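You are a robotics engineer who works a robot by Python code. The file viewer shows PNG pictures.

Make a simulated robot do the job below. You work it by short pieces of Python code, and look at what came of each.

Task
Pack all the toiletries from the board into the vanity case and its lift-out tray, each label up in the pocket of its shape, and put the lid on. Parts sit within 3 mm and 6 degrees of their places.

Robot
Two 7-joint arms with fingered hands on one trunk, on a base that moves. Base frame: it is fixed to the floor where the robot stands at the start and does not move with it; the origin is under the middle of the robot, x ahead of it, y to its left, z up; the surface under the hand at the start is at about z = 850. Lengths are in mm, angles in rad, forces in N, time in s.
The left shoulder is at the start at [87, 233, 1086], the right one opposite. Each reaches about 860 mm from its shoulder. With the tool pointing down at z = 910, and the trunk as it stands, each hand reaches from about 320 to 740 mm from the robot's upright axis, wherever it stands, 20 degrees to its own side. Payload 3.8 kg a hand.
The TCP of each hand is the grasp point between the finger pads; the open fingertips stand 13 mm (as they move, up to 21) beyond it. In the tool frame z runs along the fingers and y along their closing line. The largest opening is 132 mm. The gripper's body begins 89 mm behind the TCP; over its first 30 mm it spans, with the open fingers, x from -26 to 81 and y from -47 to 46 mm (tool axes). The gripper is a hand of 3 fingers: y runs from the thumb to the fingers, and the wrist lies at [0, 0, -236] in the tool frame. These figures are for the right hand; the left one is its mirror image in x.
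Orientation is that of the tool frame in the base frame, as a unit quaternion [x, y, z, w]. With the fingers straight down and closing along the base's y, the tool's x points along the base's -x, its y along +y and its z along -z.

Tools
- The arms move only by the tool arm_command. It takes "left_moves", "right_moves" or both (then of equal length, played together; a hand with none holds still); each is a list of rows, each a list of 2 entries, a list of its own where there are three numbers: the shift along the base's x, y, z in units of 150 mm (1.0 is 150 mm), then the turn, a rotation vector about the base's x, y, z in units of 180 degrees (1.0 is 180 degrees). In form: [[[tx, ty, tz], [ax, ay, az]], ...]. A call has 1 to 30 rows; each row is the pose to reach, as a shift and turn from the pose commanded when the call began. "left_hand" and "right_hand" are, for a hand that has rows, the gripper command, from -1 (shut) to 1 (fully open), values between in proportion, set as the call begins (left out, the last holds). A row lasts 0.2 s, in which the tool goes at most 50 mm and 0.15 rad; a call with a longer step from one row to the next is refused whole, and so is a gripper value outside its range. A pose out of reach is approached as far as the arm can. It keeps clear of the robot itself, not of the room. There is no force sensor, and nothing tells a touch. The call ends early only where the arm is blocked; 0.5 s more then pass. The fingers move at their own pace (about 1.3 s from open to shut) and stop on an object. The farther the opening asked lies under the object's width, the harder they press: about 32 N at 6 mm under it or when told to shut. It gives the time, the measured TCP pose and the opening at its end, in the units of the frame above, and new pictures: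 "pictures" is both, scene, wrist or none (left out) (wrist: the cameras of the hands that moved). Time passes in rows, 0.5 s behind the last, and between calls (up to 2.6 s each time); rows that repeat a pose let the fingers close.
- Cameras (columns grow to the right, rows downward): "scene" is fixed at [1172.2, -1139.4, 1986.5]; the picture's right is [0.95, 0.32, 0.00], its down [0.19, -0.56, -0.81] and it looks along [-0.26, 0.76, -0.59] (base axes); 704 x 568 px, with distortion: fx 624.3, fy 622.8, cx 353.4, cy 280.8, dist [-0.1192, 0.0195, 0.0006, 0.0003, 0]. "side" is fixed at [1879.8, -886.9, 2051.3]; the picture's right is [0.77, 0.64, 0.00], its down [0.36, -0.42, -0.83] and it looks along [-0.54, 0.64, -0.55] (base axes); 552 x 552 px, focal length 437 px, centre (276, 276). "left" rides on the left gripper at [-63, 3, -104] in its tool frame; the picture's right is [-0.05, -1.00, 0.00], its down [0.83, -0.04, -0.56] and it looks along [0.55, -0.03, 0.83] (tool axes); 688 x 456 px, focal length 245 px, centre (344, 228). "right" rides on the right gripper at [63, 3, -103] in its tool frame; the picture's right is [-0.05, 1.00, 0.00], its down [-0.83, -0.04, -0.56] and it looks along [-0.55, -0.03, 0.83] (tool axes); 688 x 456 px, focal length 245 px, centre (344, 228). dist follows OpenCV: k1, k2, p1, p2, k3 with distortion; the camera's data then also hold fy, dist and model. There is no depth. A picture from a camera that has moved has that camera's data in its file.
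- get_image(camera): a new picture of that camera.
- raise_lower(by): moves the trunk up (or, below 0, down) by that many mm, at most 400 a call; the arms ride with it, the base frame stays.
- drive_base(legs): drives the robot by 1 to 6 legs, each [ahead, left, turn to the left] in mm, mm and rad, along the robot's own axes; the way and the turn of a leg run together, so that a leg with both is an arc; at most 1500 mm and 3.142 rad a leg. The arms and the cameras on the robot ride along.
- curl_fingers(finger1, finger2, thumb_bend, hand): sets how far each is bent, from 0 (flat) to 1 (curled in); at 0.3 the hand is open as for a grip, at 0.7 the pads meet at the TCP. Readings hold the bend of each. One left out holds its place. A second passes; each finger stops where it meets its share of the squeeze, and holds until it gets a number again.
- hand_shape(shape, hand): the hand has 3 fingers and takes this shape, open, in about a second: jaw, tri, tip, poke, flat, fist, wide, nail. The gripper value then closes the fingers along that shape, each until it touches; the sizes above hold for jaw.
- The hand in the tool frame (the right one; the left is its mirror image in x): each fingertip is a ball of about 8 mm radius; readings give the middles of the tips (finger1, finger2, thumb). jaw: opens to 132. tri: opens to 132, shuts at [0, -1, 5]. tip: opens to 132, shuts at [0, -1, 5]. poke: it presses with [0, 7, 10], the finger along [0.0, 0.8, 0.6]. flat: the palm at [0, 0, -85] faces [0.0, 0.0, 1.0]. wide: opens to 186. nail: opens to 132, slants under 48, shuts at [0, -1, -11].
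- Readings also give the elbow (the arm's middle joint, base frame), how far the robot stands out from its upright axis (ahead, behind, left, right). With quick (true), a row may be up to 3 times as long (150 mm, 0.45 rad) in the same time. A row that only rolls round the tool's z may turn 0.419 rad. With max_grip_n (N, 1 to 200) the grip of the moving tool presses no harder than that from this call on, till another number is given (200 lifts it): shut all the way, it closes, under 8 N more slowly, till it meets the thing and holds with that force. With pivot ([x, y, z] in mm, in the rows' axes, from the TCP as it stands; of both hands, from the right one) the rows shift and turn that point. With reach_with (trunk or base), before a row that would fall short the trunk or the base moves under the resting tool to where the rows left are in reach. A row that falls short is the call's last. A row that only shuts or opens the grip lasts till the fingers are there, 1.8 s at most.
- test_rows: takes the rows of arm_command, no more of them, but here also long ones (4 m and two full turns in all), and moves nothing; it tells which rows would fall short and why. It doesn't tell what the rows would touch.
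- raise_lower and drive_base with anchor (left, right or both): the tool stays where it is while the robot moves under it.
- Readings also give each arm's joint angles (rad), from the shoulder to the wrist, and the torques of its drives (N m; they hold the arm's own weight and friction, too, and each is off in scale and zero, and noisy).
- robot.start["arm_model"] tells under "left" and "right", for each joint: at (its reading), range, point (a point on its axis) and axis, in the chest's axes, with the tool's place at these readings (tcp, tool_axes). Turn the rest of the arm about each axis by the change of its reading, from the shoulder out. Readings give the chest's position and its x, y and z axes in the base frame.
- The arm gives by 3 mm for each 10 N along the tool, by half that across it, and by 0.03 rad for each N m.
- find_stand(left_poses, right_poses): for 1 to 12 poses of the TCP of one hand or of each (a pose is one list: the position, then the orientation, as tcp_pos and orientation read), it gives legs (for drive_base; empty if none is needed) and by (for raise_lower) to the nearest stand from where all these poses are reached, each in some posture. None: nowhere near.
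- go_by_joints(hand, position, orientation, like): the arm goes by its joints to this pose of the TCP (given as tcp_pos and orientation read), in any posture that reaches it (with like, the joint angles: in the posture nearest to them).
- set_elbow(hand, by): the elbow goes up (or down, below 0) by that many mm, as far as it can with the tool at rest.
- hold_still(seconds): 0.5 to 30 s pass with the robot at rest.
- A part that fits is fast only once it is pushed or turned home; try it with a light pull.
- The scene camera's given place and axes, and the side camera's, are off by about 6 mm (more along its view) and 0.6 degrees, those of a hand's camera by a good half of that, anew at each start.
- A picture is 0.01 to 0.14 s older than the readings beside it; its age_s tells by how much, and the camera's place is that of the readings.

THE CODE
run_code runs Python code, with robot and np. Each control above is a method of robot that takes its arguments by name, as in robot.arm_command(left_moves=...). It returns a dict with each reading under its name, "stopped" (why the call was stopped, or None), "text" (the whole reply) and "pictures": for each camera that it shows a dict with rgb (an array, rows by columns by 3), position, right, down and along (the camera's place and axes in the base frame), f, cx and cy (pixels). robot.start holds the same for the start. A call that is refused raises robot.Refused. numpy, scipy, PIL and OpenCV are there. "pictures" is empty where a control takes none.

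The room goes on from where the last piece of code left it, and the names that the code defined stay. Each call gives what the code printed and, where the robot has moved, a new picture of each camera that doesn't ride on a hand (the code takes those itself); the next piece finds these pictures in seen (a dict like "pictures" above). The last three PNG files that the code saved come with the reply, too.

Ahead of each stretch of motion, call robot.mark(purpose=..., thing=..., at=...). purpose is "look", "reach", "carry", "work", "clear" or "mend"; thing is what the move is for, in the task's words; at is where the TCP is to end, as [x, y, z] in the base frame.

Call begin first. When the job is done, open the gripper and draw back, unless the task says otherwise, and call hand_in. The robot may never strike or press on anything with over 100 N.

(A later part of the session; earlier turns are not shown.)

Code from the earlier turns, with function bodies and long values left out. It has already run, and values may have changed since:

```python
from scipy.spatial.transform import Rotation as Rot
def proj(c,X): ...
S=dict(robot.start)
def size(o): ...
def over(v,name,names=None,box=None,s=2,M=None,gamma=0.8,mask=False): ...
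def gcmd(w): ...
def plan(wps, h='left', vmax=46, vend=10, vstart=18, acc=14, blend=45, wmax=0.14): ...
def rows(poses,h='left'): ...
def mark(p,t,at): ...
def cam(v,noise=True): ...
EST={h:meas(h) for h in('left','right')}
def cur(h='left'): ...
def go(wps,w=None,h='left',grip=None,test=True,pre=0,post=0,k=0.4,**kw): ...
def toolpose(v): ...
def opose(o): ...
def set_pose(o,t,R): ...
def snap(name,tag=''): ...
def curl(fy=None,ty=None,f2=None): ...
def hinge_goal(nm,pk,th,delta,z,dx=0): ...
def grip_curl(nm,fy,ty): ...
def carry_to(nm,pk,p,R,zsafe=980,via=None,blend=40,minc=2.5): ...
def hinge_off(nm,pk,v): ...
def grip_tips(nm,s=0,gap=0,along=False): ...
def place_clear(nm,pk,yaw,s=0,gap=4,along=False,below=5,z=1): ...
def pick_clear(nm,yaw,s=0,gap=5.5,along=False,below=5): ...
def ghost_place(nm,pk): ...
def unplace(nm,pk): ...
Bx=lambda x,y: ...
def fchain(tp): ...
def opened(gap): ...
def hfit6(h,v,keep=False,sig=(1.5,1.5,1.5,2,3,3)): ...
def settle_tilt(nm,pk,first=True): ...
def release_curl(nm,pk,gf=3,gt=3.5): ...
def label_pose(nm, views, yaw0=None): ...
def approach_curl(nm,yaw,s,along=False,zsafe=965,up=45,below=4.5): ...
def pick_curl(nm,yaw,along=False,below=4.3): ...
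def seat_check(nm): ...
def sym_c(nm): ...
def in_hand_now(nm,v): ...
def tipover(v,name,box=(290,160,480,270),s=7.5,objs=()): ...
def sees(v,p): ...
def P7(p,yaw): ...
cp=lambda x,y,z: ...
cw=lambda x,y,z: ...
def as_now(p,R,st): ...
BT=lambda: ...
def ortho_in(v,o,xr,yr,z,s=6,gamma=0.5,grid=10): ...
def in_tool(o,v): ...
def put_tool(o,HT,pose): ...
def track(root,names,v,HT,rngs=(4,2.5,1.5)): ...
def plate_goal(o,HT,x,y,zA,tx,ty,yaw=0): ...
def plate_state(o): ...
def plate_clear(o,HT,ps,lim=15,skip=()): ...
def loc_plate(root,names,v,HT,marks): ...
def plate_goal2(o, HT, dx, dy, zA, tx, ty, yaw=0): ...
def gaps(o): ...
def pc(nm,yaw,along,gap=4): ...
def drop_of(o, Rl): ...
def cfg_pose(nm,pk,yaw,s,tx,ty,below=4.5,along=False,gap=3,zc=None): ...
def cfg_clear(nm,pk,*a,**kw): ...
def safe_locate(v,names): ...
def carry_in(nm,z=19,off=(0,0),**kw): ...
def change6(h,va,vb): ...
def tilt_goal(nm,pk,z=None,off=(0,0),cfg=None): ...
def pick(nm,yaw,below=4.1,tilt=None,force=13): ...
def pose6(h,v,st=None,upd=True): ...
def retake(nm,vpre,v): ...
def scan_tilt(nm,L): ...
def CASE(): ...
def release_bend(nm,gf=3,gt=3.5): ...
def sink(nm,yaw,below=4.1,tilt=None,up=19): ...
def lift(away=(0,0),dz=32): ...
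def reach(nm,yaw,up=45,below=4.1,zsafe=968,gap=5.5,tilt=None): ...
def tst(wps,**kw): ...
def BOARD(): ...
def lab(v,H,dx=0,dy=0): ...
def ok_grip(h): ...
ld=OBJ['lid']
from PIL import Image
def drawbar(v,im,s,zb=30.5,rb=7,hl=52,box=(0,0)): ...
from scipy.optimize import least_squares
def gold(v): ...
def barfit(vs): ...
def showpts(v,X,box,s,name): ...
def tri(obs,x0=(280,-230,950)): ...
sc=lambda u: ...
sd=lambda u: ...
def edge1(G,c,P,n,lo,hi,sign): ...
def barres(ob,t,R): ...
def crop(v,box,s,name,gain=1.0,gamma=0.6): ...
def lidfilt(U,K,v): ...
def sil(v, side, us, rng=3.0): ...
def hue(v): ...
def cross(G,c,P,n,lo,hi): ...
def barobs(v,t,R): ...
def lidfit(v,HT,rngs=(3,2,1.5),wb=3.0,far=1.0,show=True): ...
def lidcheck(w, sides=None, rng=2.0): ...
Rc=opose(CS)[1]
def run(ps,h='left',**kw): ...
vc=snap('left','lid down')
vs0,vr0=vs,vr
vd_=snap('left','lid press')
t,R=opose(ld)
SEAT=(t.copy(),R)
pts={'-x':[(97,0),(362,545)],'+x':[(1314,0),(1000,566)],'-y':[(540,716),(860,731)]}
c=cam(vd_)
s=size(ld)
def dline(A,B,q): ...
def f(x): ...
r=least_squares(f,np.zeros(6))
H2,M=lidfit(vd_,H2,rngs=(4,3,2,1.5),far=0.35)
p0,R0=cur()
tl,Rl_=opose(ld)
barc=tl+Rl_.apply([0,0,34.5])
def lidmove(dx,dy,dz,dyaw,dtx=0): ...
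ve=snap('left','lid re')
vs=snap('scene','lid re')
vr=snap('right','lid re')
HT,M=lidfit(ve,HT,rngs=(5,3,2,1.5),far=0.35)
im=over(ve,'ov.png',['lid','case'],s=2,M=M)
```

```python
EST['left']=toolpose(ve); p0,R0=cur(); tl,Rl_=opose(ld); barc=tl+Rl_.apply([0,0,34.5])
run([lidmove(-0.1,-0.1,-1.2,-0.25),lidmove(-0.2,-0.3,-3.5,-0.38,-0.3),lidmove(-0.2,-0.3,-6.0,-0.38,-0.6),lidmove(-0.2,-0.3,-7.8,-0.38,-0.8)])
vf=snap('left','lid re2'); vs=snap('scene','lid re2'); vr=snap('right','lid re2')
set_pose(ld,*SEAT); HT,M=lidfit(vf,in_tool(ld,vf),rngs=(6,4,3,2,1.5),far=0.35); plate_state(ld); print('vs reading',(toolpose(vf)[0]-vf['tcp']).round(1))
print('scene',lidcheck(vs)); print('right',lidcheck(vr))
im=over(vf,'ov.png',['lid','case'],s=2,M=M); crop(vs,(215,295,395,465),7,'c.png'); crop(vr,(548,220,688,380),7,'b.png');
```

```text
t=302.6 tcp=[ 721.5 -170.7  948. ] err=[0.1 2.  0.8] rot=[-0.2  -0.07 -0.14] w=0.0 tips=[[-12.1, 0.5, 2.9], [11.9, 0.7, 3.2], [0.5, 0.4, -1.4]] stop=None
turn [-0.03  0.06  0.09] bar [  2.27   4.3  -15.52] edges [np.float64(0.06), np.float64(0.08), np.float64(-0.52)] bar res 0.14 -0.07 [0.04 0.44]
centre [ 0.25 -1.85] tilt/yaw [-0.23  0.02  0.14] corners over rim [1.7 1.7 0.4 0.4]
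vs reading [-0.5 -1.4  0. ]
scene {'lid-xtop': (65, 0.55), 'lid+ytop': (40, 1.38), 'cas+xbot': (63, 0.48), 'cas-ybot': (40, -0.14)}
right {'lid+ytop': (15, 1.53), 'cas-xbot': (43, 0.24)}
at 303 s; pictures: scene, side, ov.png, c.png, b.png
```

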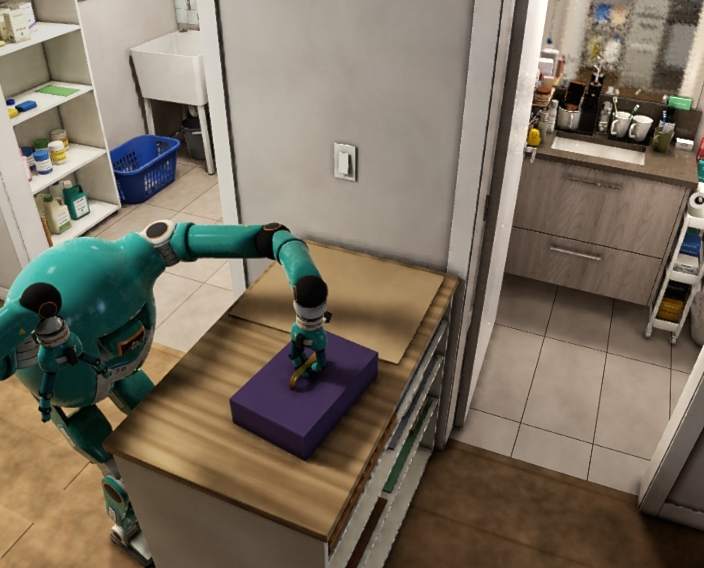

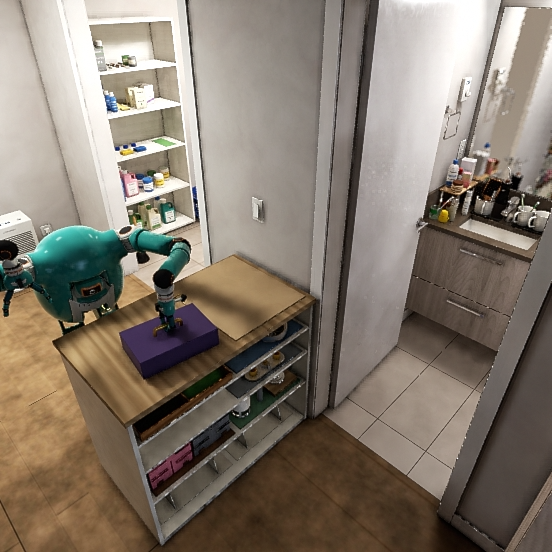

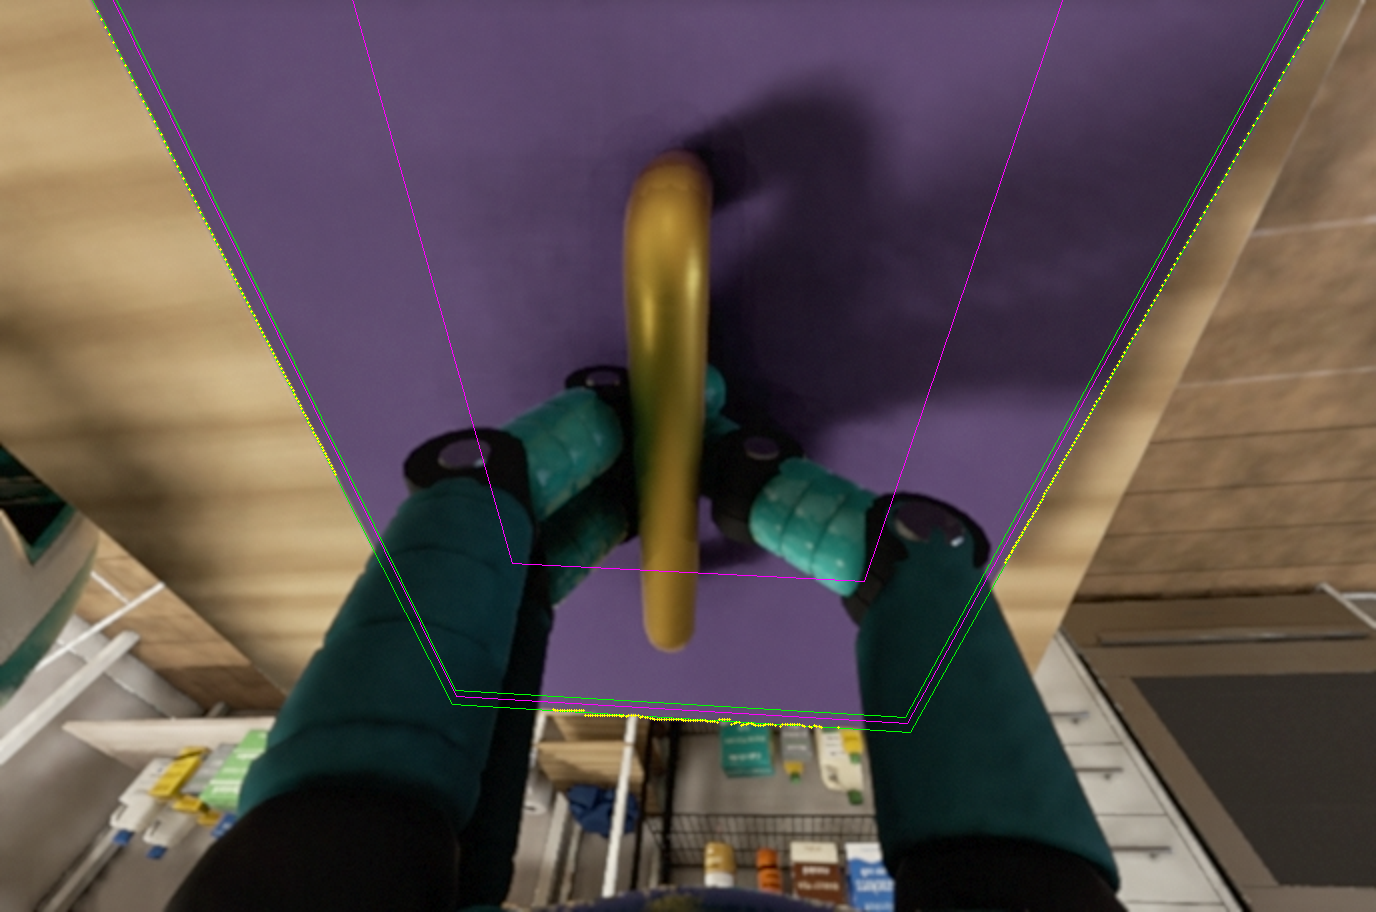

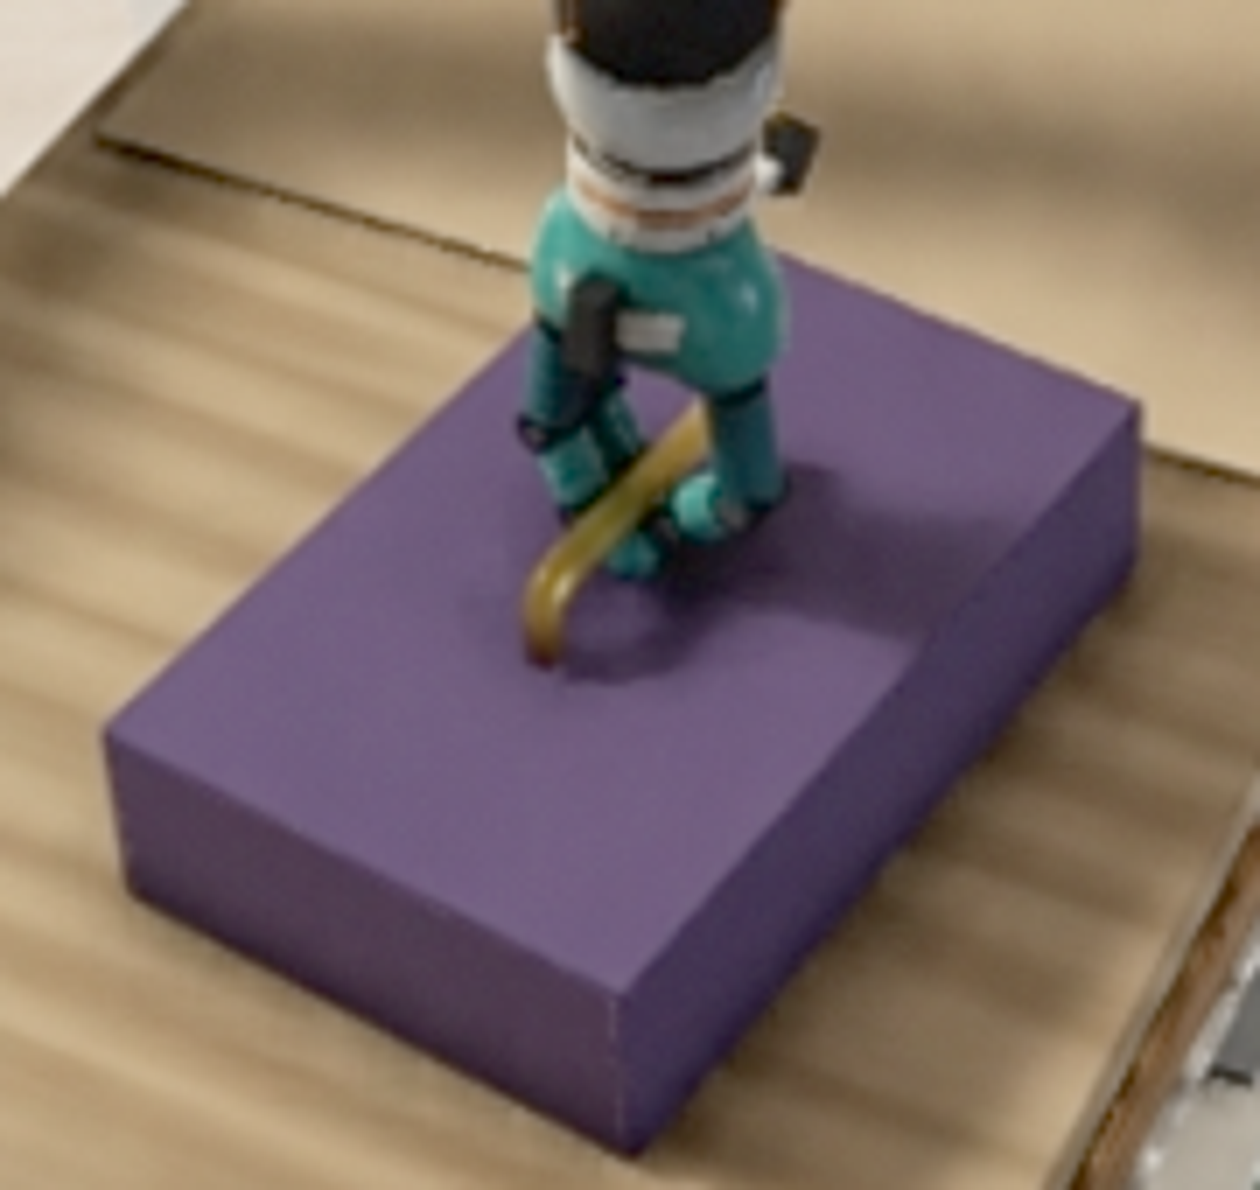

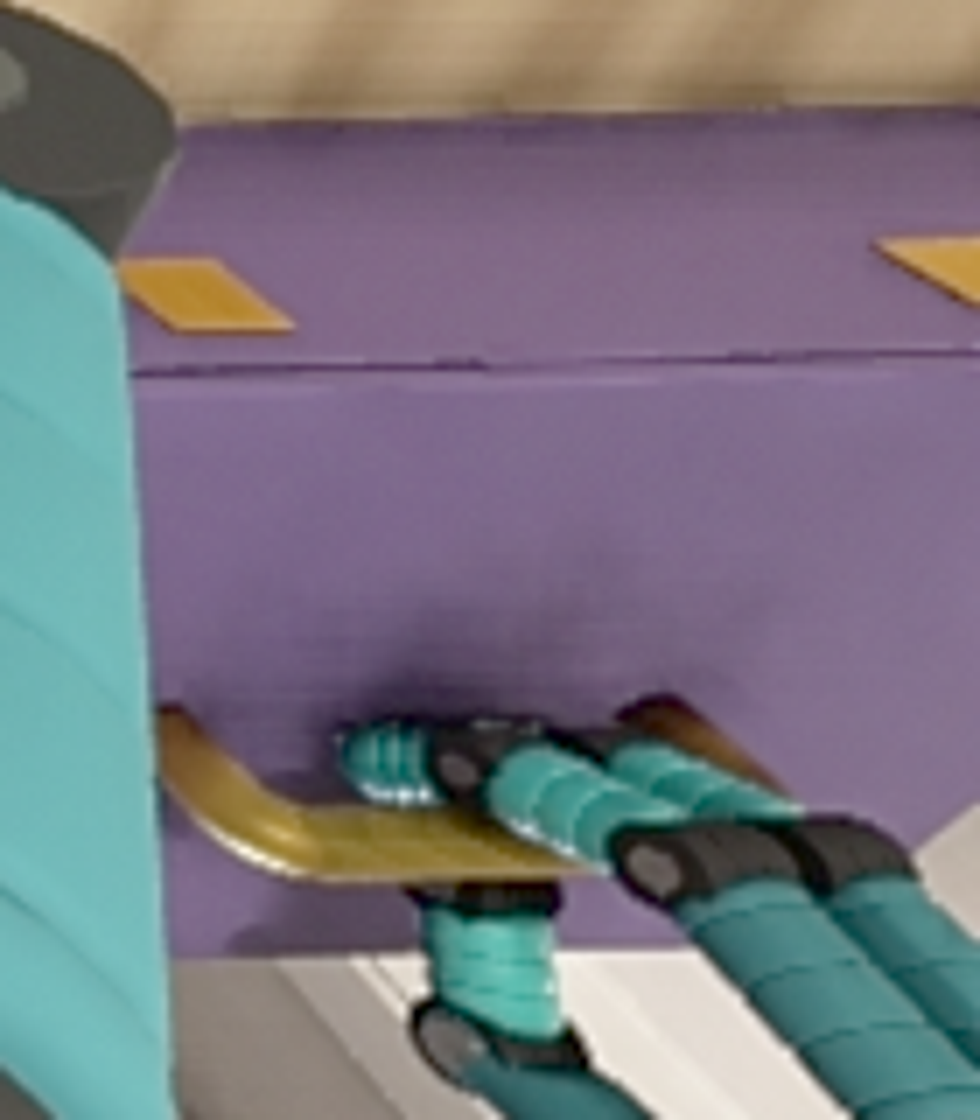

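```python
vs1,vr1=vs,vr
p0,R0=cur(); mark('work','lid',p0)
run([(p0+[0,0,-d],R0) for d in(3.5,7,9.5,9.5,5,0)])
vg=snap('left','lid pressed'); vs=snap('scene','lid pressed'); vr=snap('right','lid pressed')
HT,M=lidfit(vg,in_tool(ld,vg),rngs=(6,4,3,2,1.5),far=0.35); plate_state(ld); print('vs reading',(toolpose(vg)[0]-vg['tcp']).round(1))
print('scene',lidcheck(vs)); print('right',lidcheck(vr))
im=Image.new('RGB',(1400,800)); im.paste(crop(vr1,(560,250,660,364),7,None),(0,0)); im.paste(crop(vr,(560,250,660,364),7,None),(700,0)); im.save('b.png')
crop(vs,(215,295,395,465),7,'c.png');
```

```text
t=304.1 tcp=[ 721.4 -170.5  947.7] err=[0.  2.2 0.5] rot=[-0.2  -0.07 -0.14] w=0.0 tips=[[-12.3, -0.2, 1.6], [12.0, -0.3, 1.8], [0.5, 0.4, -1.4]] stop=None
turn [-0.01  0.01 -0.  ] bar [  2.23   4.09 -16.22] edges [np.float64(0.07), np.float64(0.06), np.float64(-0.54)] bar res 0.15 -0.08 [0.05 0.47]
centre [ 0.25 -1.7 ] tilt/yaw [-0.24  0.03  0.14] corners over rim [1.7 1.9 0.4 0.5]
vs reading [-0.7 -1.4 -0.3]
scene {'lid-xtop': (65, 0.32), 'lid+ytop': (40, 1.3), 'cas+xbot': (63, 0.48), 'cas-ybot': (40, -0.12)}
right {'lid+ytop': (11, 1.61), 'cas-xbot': (42, 0.25)}
at 304 s; pictures: scene, side, b.png, c.png
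```

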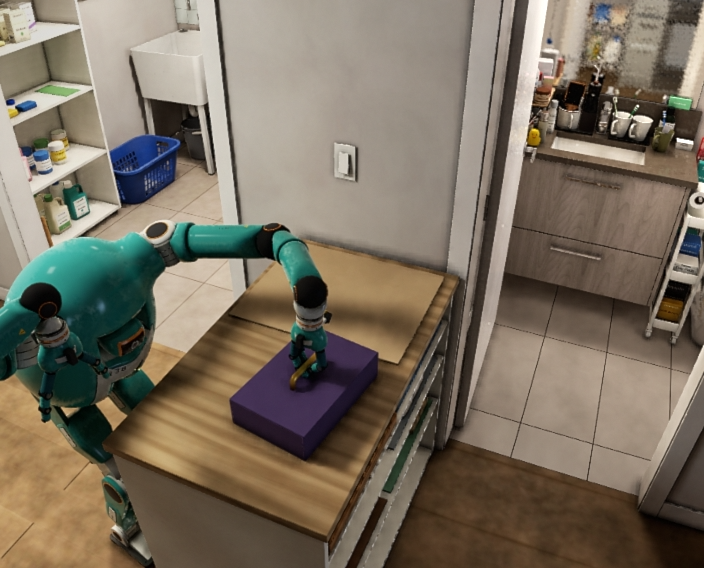

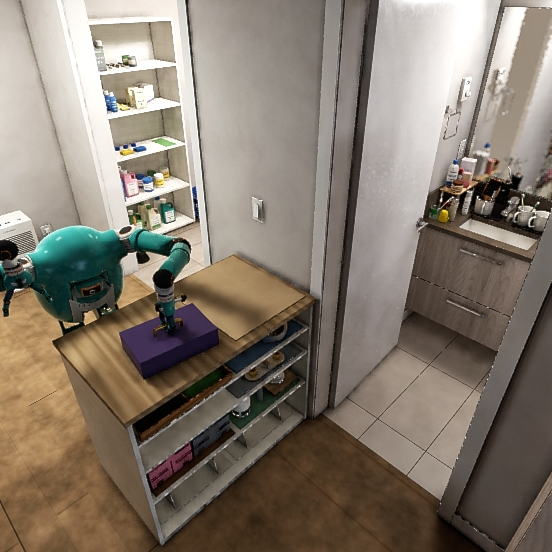

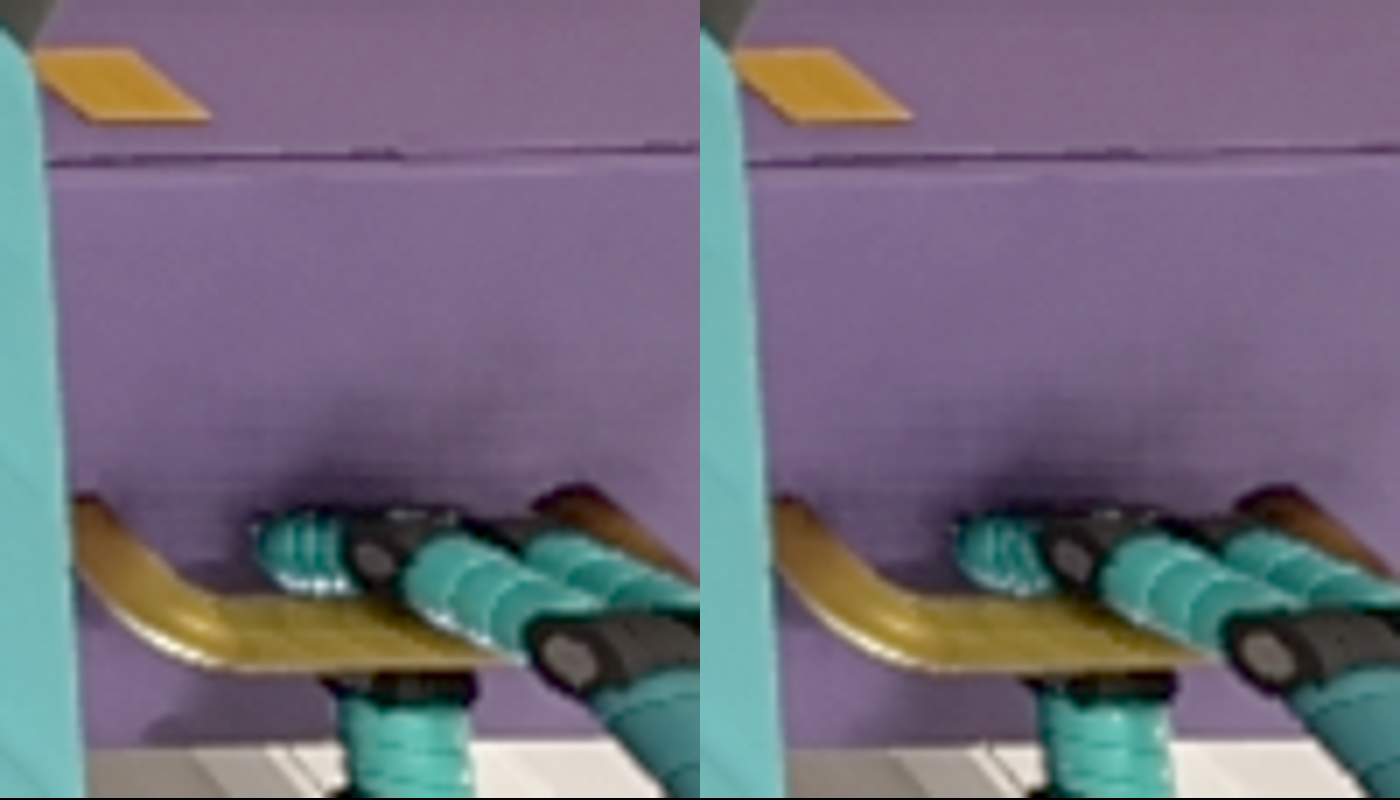

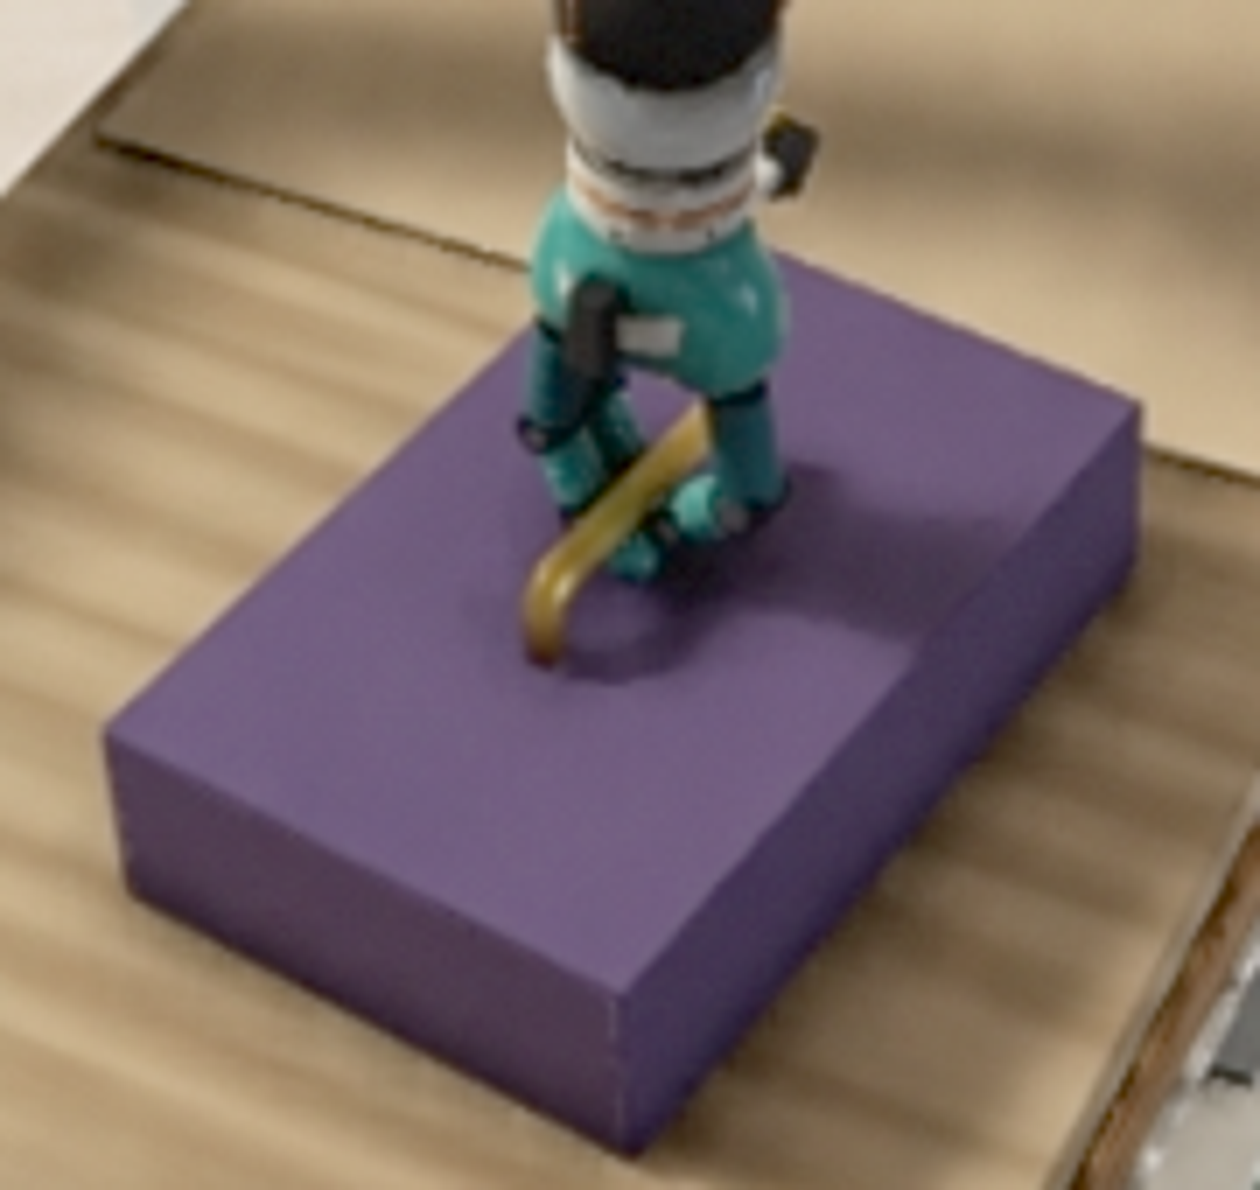

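```python
p0,R0=cur(); end=p0+[-150,60,130]
mark('clear','lid',end)
run([(p0+[-0.5,0,1.5],R0),(p0+[-1.5,0.3,3.5],R0),(p0+[-2.5,0.6,7],R0)],left_hand=gcmd(70))
vh=snap('left','lid released'); HT,M=lidfit(vh,in_tool(ld,vh),rngs=(5,3,2,1.5),far=0.35); plate_state(ld)
over(vh,'ov.png',['lid','case'],s=2,M=M);
p0,R0=cur(); wps=[(p0+[0,0,55],R0,25),(end,R0)]
print(robot.test_rows(left_moves=rows(plan(wps)))['text'])
```

```text
t=305.2 tcp=[ 719.9 -170.1  953.9] err=[ 1.   2.  -0.3] rot=[-0.2  -0.07 -0.23] w=68.5 tips=[[-11.5, 41.1, 6.5], [11.8, 41.1, 6.0], [0.1, -44.9, 4.7]] stop=None
turn [ 0.14 -0.19 -0.12] bar [ 1.38  1.39 -9.52] edges [np.float64(0.03), np.float64(0.08), np.float64(0.08)] bar res 0.0 0.0 [0.05 0.58]
centre [-0.07 -0.69] tilt/yaw [-0.1  -0.16  0.02] corners over rim [1.8 1.3 1.3 0.7]
every row is in reach
left fingertips at the last pose, as now bent (base frame): [[535.0, -89.0, 1072.0], [529.0, -112.0, 1073.0], [615.0, -123.0, 1070.0]]
at 305 s; pictures: scene, side, ov.png
```

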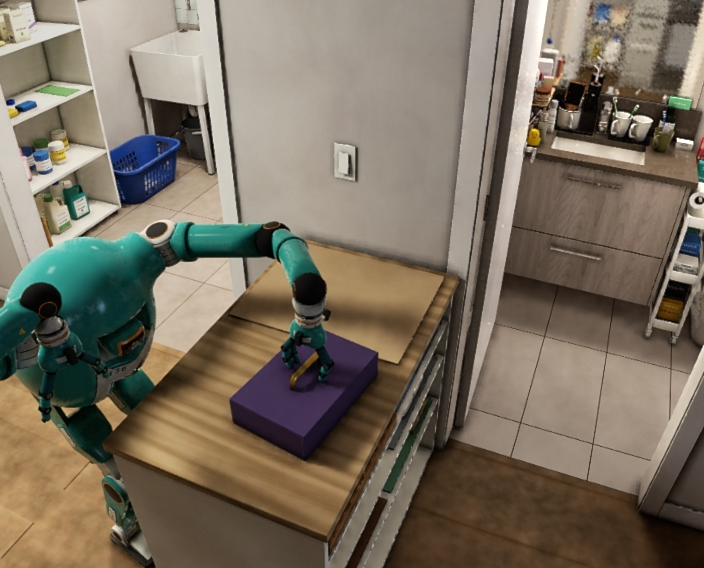

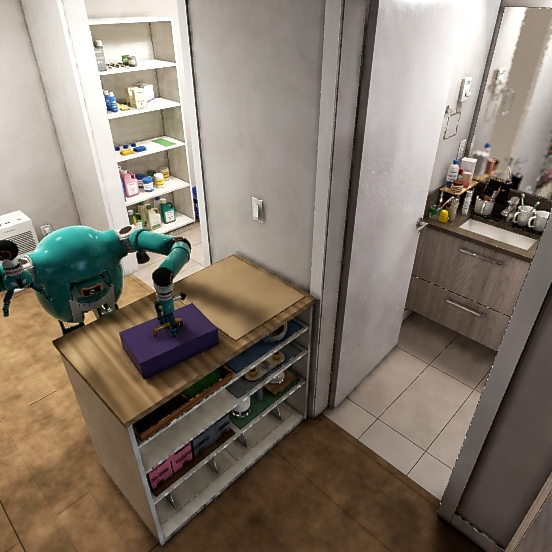

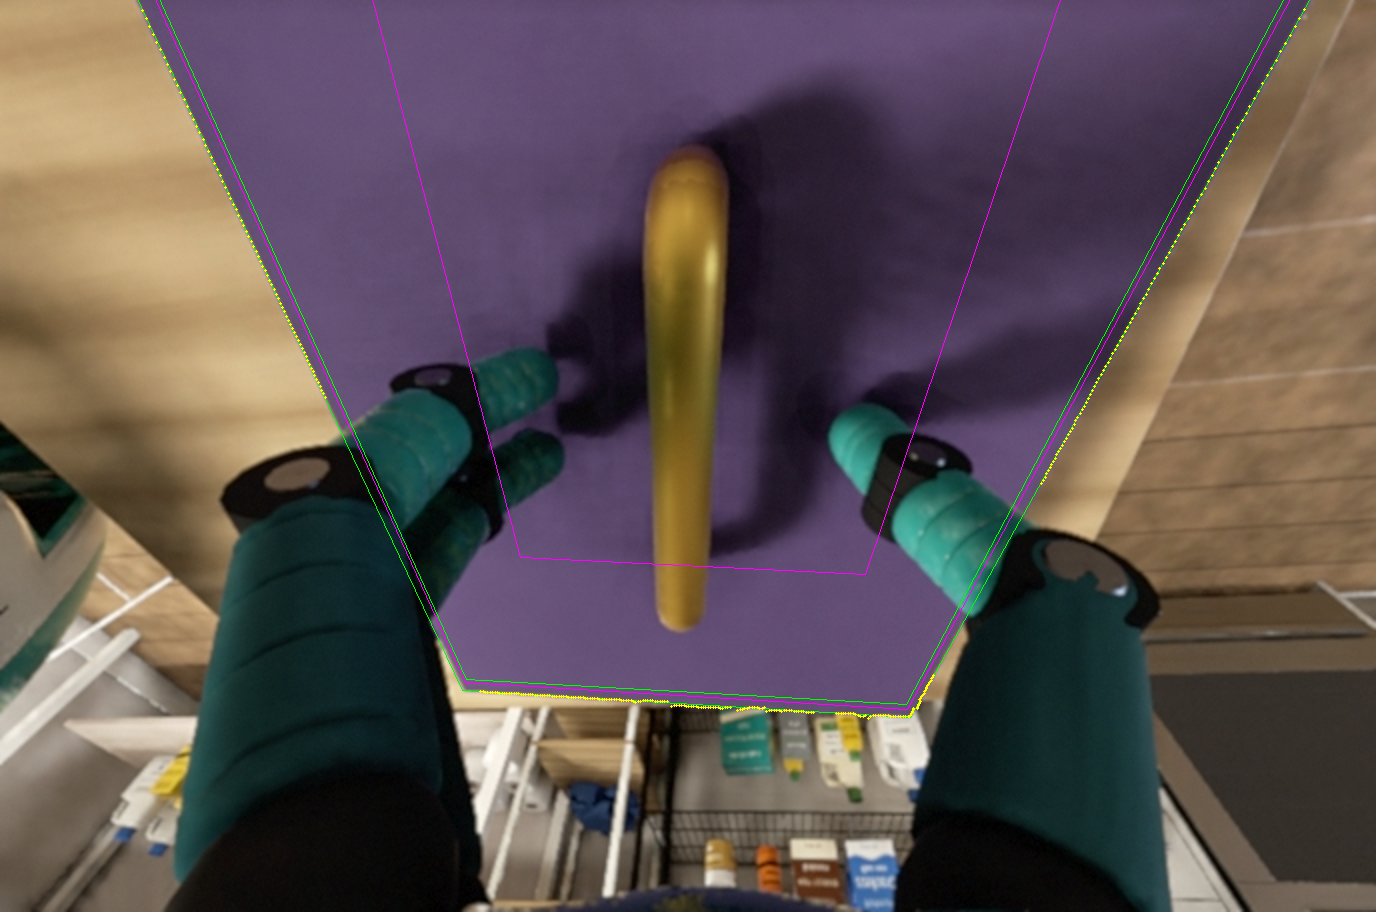

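```python
go(wps,vstart=14,vend=14)
vz=snap('left','final'); vs=snap('scene','final'); vr=snap('right','final')
print('scene',lidcheck(vs)); print('right',lidcheck(vr))
crop(vs,(215,295,395,465),7,'c.png'); Image.fromarray(vz['rgb']).resize((1376,912),Image.LANCZOS).save('lf.png')
Image.fromarray(vs['rgb']).resize((1408,1136),Image.LANCZOS).save('sc.png')
```

```text
t=307.1 rows=8 tcp=[ 570.  -112.3 1077.8] err=[-1.4  0.4  0.6] rot=[-0.29 -0.15 -0.14] w=70.3 tips=[[-12.1, 42.3, 6.1], [12.0, 42.4, 4.9], [0.1, -44.9, 4.7]] stop=None
scene {'lid-xtop': (65, 0.15), 'lid+ytop': (42, 0.13), 'cas+xbot': (63, 0.63), 'cas-ybot': (40, -0.17)}
right {'lid+xtop': (7, 0.19), 'lid+ytop': (16, -0.15), 'cas-xbot': (42, 0.31)}
at 307 s; pictures: scene, side, c.png, lf.png, sc.png
```

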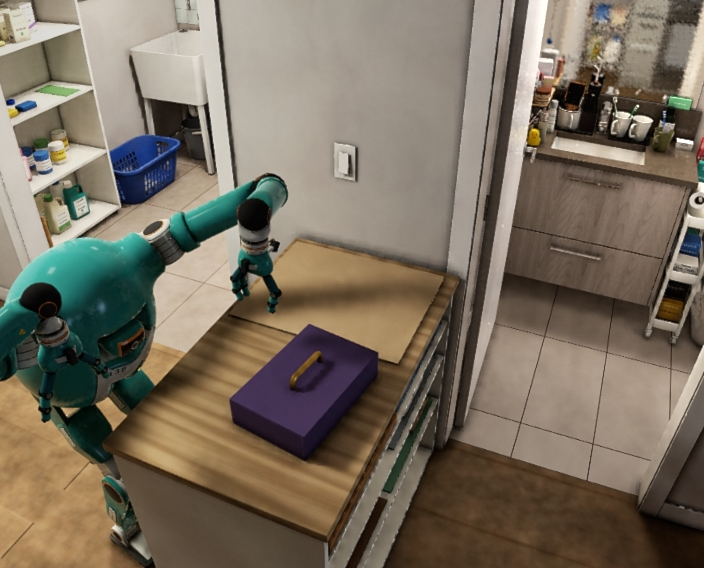

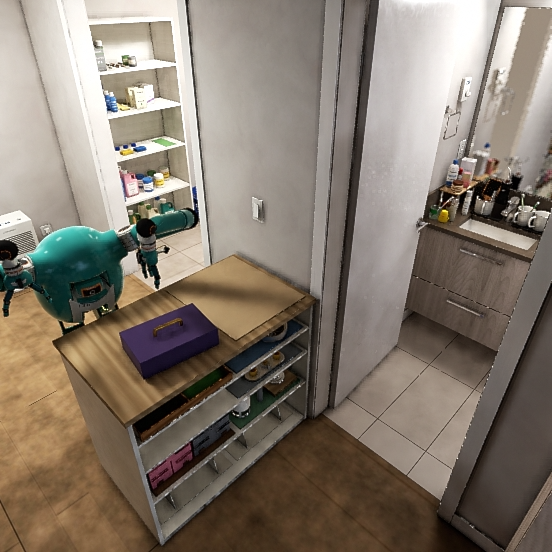

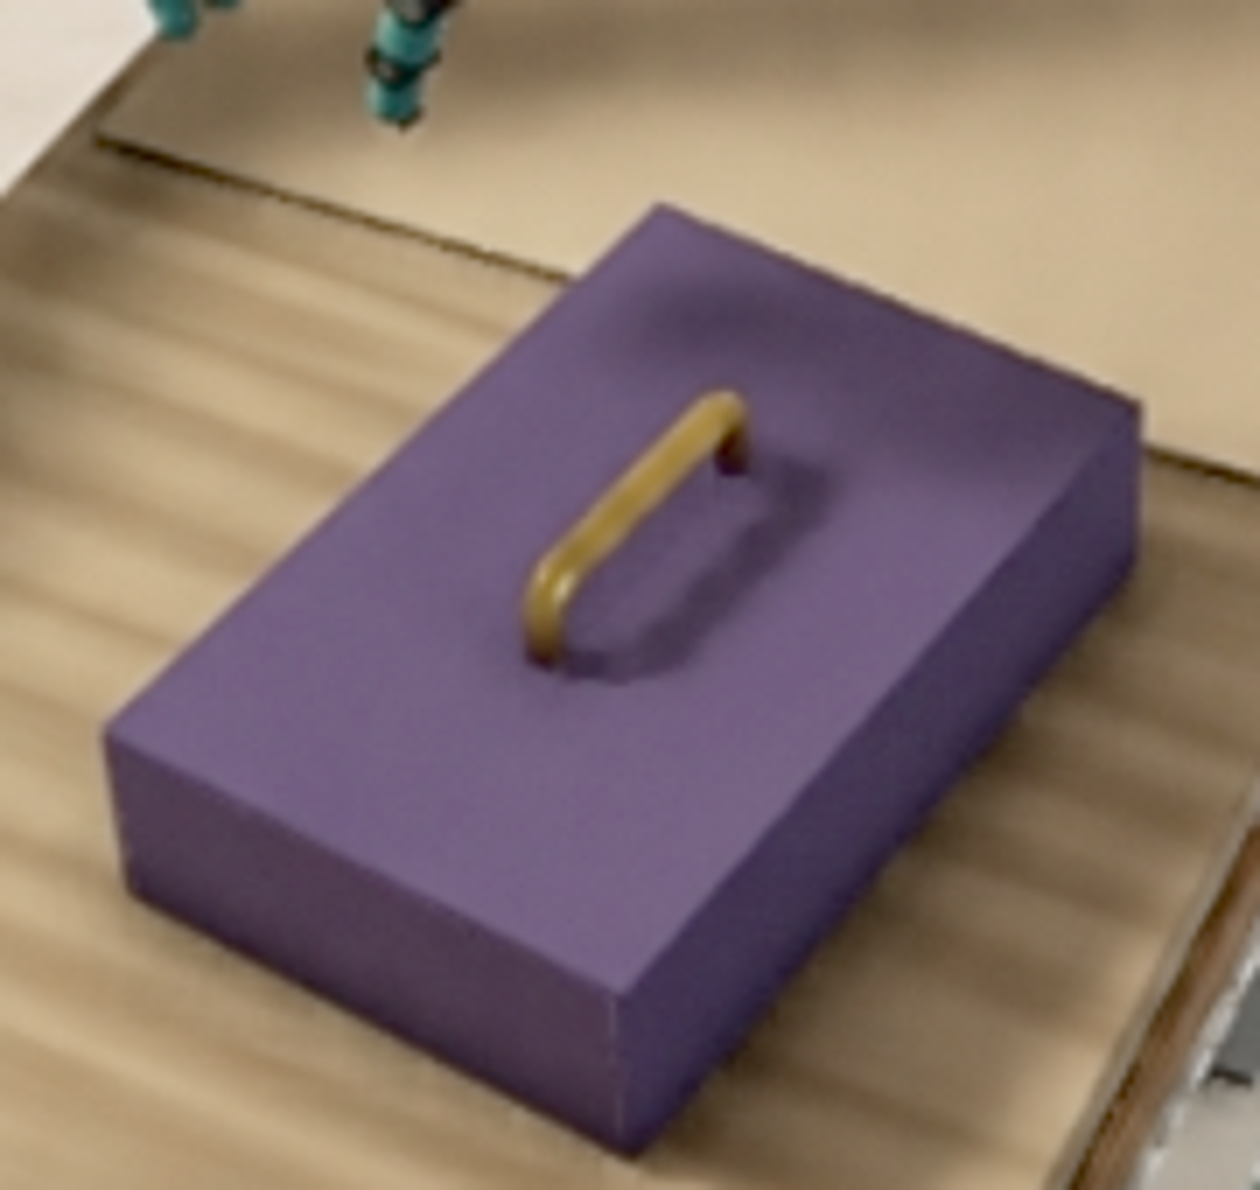

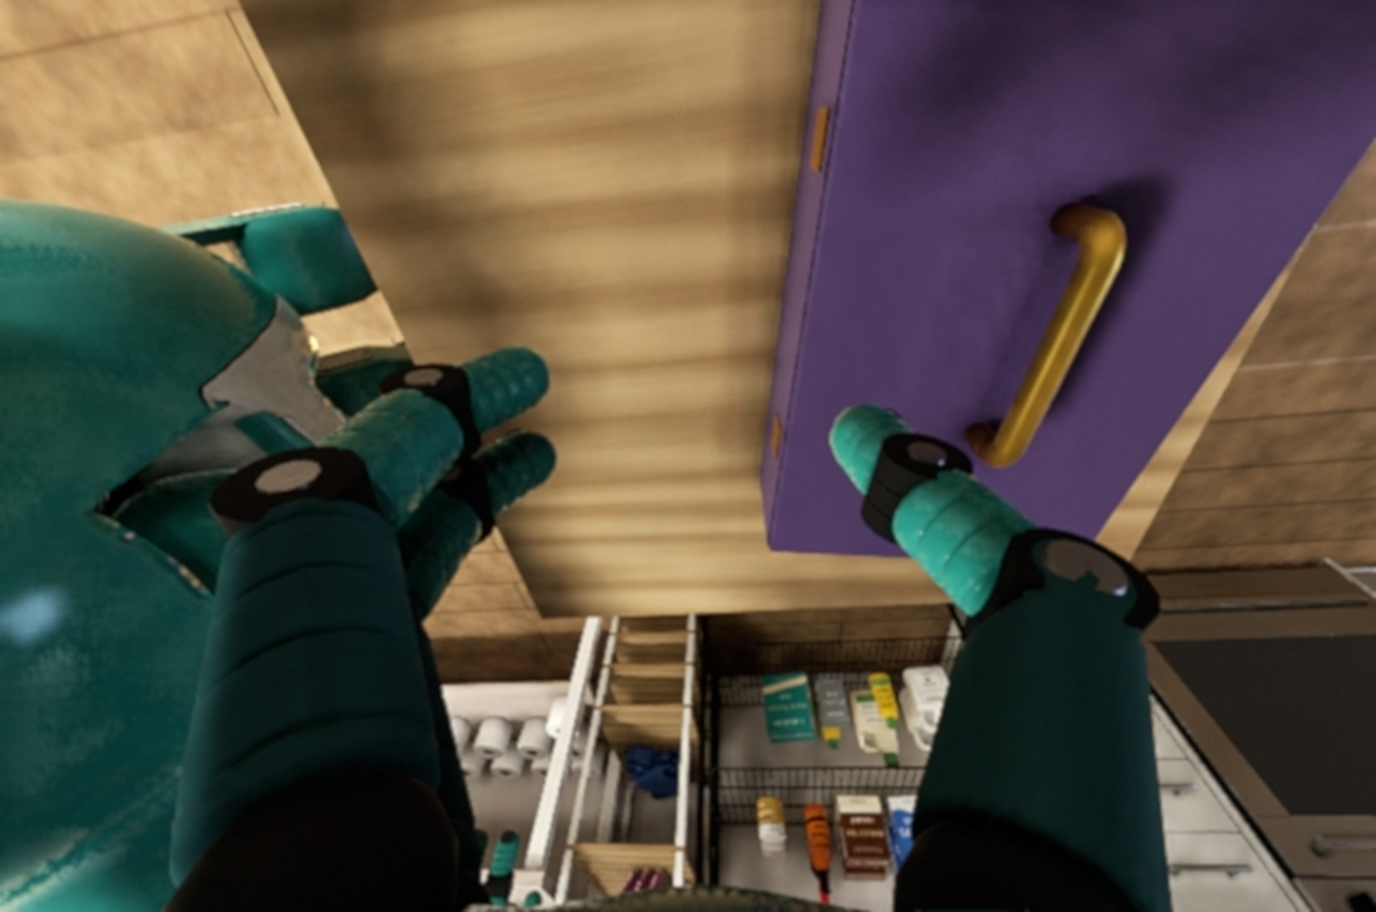

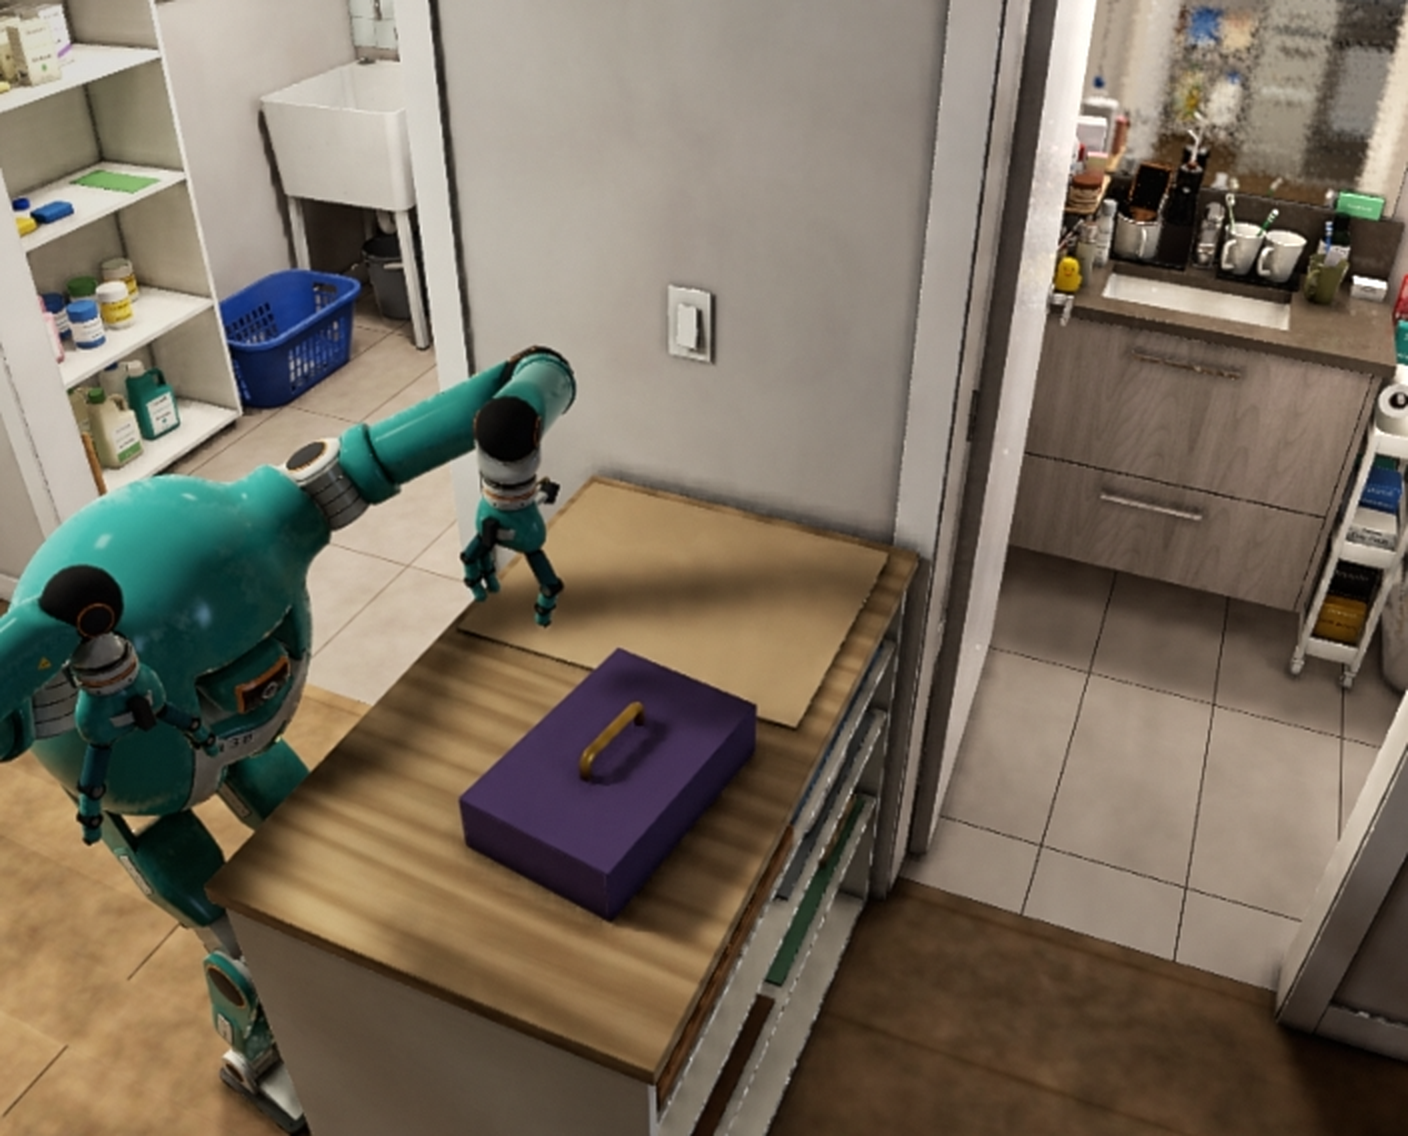

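Request:
hand_in()

```text
Handed in.
```

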